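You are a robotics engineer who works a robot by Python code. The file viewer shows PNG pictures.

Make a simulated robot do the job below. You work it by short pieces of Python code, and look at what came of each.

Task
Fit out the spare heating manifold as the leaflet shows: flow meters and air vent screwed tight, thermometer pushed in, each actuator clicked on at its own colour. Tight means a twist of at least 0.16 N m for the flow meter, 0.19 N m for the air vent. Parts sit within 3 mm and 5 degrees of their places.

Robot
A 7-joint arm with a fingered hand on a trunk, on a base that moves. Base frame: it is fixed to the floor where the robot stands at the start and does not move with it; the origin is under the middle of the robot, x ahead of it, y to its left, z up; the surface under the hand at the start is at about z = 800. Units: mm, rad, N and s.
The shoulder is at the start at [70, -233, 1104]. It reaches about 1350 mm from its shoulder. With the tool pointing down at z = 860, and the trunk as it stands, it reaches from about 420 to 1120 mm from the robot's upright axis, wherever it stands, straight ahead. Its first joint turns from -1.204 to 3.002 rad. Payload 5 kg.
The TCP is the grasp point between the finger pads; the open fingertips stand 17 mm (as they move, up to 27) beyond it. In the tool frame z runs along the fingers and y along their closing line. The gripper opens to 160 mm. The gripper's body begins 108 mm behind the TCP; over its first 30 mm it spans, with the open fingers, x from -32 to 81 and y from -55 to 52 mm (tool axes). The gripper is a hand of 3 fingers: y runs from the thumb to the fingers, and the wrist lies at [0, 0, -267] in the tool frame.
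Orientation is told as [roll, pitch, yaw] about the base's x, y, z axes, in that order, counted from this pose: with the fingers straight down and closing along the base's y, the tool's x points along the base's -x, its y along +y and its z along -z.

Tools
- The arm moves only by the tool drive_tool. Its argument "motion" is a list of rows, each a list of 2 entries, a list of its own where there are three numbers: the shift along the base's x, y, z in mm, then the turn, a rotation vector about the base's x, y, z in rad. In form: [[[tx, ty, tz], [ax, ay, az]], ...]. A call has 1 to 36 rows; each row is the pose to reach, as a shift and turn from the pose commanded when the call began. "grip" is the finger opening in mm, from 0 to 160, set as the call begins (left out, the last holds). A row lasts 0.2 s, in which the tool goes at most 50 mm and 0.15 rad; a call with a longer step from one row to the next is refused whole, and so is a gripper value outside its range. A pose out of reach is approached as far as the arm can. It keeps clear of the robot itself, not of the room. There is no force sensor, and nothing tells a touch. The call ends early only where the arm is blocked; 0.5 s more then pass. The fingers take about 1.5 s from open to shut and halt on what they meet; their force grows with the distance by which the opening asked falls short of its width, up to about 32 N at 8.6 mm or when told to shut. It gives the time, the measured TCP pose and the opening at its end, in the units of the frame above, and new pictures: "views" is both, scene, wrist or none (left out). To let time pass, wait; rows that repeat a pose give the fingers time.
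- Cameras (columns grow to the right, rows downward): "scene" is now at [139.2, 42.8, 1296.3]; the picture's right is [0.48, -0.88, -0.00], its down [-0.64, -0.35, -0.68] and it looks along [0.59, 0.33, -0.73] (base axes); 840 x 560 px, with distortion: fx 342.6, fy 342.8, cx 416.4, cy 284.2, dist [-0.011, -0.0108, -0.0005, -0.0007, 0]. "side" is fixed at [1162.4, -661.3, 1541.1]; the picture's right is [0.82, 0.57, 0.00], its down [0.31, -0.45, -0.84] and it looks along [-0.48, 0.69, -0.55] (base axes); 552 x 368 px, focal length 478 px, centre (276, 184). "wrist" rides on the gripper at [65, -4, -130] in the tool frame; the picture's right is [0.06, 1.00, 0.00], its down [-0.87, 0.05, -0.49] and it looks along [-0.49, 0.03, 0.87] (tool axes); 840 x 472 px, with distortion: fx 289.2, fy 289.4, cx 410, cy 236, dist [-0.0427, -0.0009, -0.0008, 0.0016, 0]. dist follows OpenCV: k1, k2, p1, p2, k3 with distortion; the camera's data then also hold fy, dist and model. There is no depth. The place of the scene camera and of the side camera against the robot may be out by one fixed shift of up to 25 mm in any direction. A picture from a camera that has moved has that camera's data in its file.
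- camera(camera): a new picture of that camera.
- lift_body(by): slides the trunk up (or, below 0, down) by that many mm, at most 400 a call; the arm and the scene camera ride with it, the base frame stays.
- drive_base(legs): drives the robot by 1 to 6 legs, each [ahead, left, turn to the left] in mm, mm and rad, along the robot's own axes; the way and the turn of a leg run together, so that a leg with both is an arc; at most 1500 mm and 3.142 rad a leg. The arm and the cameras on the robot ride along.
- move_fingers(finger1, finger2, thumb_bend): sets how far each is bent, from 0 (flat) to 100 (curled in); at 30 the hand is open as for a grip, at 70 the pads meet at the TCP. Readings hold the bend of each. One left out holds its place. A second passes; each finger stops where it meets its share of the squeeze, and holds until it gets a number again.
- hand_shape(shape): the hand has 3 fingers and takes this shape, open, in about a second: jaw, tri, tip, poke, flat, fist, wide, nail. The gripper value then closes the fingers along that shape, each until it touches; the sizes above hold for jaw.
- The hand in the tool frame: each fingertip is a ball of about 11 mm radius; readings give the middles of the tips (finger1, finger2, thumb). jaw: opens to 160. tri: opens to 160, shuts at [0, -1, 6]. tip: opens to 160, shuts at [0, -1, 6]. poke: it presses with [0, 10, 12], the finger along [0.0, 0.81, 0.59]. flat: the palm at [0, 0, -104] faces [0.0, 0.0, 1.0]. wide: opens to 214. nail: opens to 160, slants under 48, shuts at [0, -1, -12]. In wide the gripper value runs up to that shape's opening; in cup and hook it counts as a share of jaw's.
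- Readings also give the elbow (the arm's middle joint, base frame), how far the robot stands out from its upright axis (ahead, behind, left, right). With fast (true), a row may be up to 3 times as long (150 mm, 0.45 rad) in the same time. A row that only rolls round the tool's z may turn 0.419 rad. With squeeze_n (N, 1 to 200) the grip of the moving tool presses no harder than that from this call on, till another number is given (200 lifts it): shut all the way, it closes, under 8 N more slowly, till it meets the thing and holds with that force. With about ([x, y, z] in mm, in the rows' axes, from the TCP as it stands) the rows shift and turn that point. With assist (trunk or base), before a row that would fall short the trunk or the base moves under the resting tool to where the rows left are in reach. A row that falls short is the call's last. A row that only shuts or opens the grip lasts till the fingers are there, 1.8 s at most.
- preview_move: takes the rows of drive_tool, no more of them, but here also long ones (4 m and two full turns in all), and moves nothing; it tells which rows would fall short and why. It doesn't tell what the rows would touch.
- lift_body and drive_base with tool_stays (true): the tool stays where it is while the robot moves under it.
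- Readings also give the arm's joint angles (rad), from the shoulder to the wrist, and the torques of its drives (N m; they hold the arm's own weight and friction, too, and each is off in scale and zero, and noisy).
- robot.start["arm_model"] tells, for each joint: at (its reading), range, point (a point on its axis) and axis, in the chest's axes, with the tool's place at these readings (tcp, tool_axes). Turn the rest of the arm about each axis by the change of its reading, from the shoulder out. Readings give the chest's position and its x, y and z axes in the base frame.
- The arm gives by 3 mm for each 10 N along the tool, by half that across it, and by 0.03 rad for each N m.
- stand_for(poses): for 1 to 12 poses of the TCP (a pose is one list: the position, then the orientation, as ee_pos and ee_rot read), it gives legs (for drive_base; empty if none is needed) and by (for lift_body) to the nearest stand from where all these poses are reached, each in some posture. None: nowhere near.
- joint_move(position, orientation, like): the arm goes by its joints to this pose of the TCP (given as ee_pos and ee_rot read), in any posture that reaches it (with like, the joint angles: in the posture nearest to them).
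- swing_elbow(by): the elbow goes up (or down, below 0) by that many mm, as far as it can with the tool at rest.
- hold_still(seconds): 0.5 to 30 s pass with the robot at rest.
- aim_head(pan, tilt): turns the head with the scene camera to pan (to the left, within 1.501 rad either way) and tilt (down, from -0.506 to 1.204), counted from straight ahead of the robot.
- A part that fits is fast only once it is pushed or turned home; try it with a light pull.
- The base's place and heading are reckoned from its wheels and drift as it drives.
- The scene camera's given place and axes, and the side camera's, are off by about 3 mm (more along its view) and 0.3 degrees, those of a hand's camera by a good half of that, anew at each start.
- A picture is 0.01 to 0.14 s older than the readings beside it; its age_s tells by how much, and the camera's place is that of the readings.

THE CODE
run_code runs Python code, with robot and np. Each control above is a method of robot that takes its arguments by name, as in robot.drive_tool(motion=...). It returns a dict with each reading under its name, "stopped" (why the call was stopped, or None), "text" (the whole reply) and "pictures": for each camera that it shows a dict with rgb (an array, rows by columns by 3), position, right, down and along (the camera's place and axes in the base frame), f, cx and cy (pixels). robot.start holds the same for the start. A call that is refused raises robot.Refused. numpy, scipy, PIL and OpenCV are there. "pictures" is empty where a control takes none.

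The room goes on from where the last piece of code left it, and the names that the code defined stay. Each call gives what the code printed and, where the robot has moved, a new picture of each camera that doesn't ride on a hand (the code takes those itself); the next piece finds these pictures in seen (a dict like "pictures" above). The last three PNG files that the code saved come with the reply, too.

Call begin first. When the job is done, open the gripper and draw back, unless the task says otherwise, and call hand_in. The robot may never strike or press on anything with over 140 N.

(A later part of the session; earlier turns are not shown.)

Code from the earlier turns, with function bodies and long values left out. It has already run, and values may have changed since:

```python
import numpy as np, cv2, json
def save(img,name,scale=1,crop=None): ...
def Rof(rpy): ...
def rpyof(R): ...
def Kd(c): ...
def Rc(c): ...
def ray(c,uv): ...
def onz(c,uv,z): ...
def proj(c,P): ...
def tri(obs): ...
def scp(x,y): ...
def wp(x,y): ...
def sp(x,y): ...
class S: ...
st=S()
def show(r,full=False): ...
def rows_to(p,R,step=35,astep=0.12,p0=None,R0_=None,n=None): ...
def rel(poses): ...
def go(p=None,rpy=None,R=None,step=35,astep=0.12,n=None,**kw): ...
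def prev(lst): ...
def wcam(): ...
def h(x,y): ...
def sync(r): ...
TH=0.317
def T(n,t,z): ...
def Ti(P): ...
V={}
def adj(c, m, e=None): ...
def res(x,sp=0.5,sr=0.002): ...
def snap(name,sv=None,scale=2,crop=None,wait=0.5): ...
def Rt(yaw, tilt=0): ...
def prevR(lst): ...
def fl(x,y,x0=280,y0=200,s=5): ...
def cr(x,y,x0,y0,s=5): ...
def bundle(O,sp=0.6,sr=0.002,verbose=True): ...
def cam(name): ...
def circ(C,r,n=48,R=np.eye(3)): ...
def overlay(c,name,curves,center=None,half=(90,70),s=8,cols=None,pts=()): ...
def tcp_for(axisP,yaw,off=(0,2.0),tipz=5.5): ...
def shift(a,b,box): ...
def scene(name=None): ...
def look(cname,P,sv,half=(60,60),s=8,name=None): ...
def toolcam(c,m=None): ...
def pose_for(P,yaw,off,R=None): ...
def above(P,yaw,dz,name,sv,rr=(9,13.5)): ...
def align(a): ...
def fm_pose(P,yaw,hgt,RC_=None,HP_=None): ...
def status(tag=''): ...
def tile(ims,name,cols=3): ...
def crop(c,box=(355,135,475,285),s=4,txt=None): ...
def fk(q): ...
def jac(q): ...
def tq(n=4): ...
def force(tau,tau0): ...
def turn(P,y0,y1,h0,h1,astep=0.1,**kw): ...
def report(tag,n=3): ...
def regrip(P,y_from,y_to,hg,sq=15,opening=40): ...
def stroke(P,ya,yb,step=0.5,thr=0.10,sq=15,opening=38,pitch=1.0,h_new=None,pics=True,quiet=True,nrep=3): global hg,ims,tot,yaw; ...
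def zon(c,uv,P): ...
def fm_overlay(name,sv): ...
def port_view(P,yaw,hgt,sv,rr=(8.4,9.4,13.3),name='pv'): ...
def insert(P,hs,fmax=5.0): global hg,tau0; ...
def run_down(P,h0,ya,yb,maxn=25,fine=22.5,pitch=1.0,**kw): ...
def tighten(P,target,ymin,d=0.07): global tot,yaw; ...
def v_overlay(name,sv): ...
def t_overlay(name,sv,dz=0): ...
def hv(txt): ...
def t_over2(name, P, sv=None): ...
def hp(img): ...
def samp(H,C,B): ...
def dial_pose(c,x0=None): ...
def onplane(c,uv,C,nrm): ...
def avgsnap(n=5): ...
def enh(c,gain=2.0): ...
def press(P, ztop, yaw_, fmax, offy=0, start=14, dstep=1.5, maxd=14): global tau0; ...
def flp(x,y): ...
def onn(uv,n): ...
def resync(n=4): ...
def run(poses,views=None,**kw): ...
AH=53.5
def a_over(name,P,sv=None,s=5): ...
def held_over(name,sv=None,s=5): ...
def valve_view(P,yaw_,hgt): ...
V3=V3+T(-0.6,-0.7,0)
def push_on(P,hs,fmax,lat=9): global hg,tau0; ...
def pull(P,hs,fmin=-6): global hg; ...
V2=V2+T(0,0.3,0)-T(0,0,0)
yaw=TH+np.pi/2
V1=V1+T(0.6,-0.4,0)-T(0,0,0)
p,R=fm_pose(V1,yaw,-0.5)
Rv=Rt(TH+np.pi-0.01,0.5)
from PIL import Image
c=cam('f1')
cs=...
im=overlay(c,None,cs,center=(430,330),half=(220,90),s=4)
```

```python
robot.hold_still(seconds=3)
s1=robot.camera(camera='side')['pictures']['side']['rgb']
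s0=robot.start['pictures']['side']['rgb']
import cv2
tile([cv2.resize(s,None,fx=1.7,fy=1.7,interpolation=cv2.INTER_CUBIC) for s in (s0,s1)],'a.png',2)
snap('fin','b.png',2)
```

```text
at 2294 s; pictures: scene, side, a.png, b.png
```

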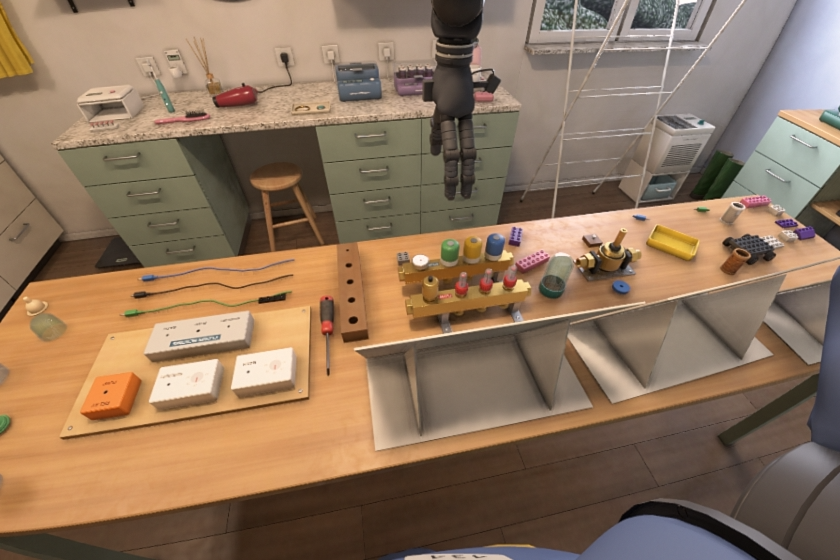

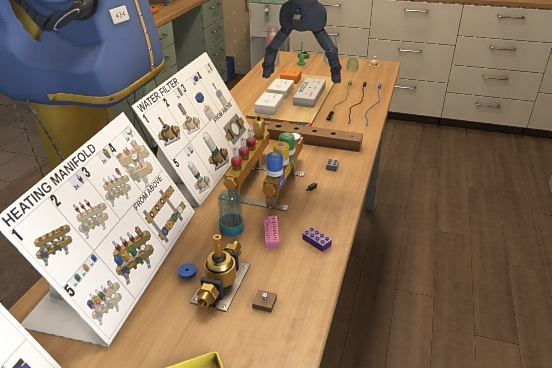

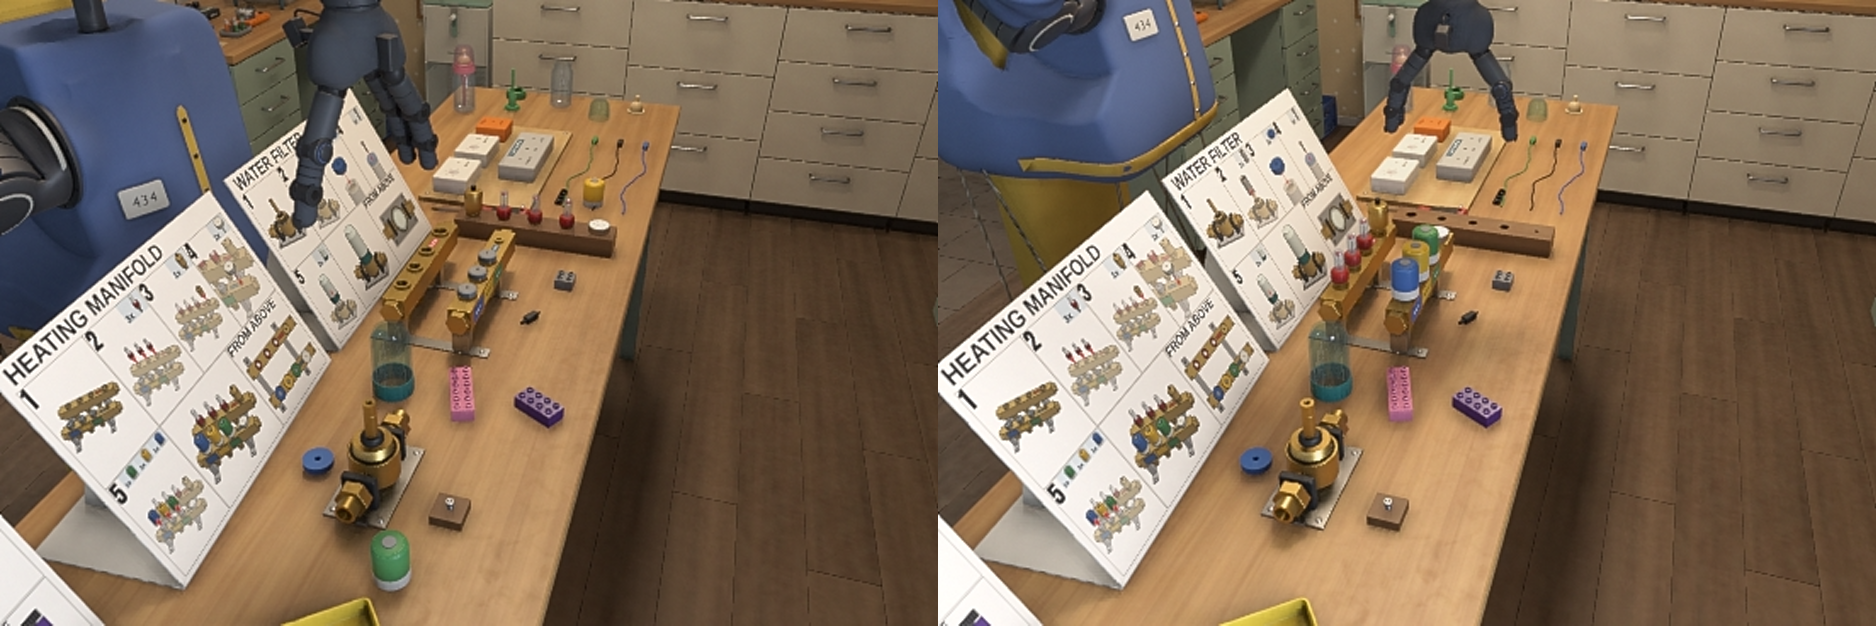

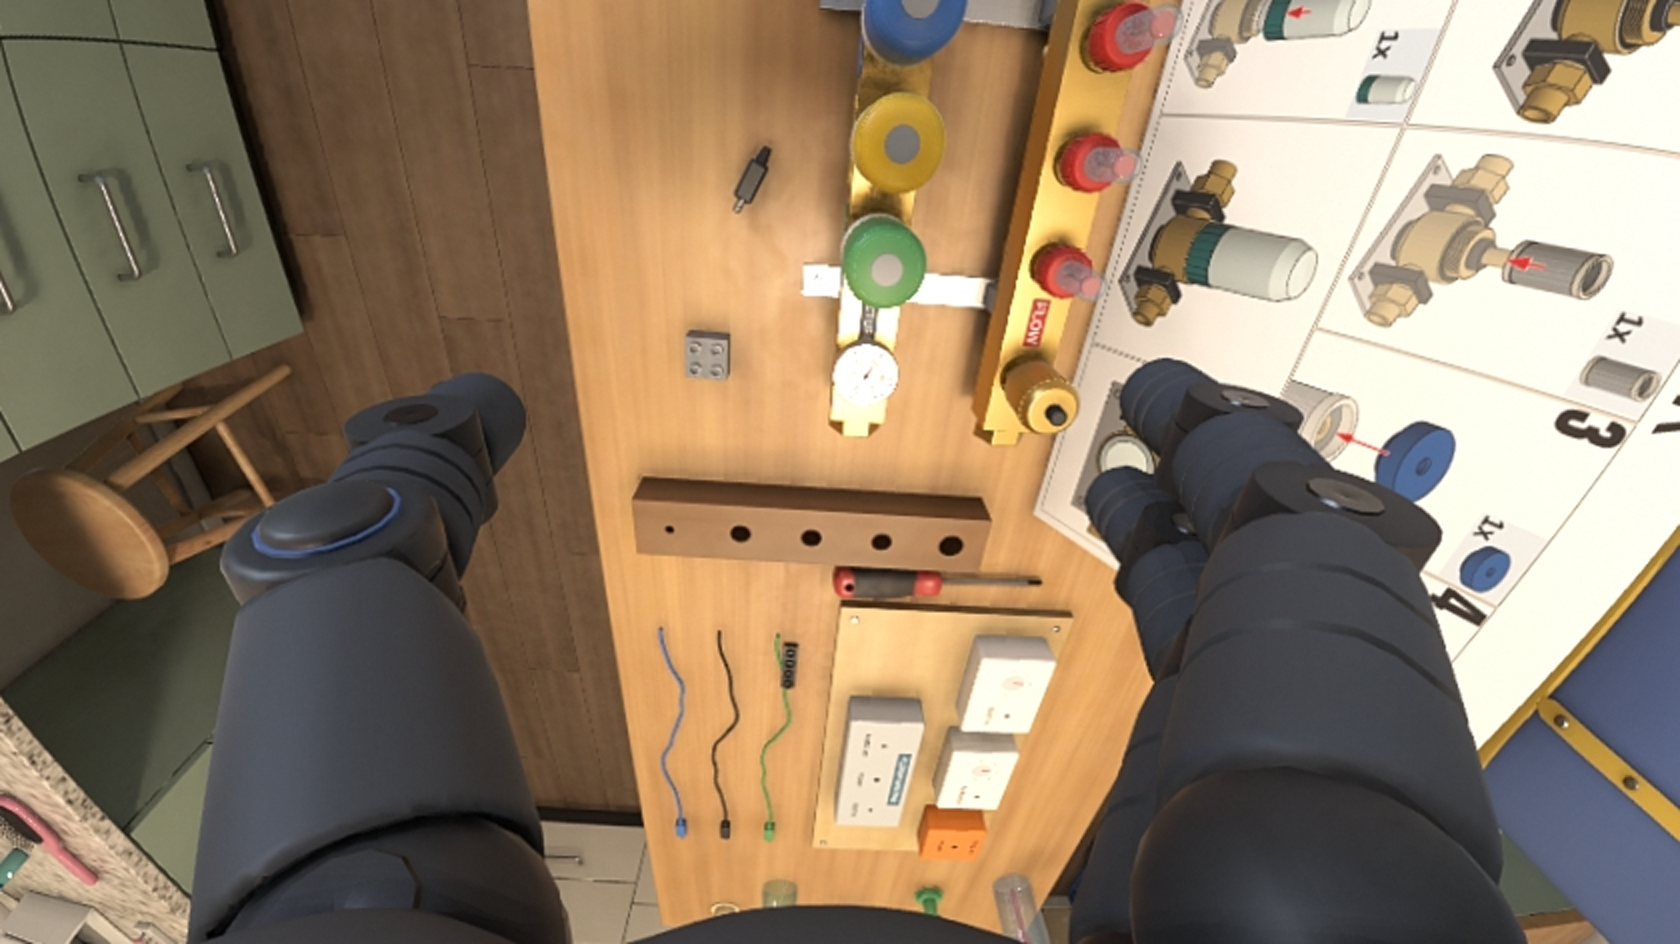

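Request:
hand_in()

```text
Handed in.
```

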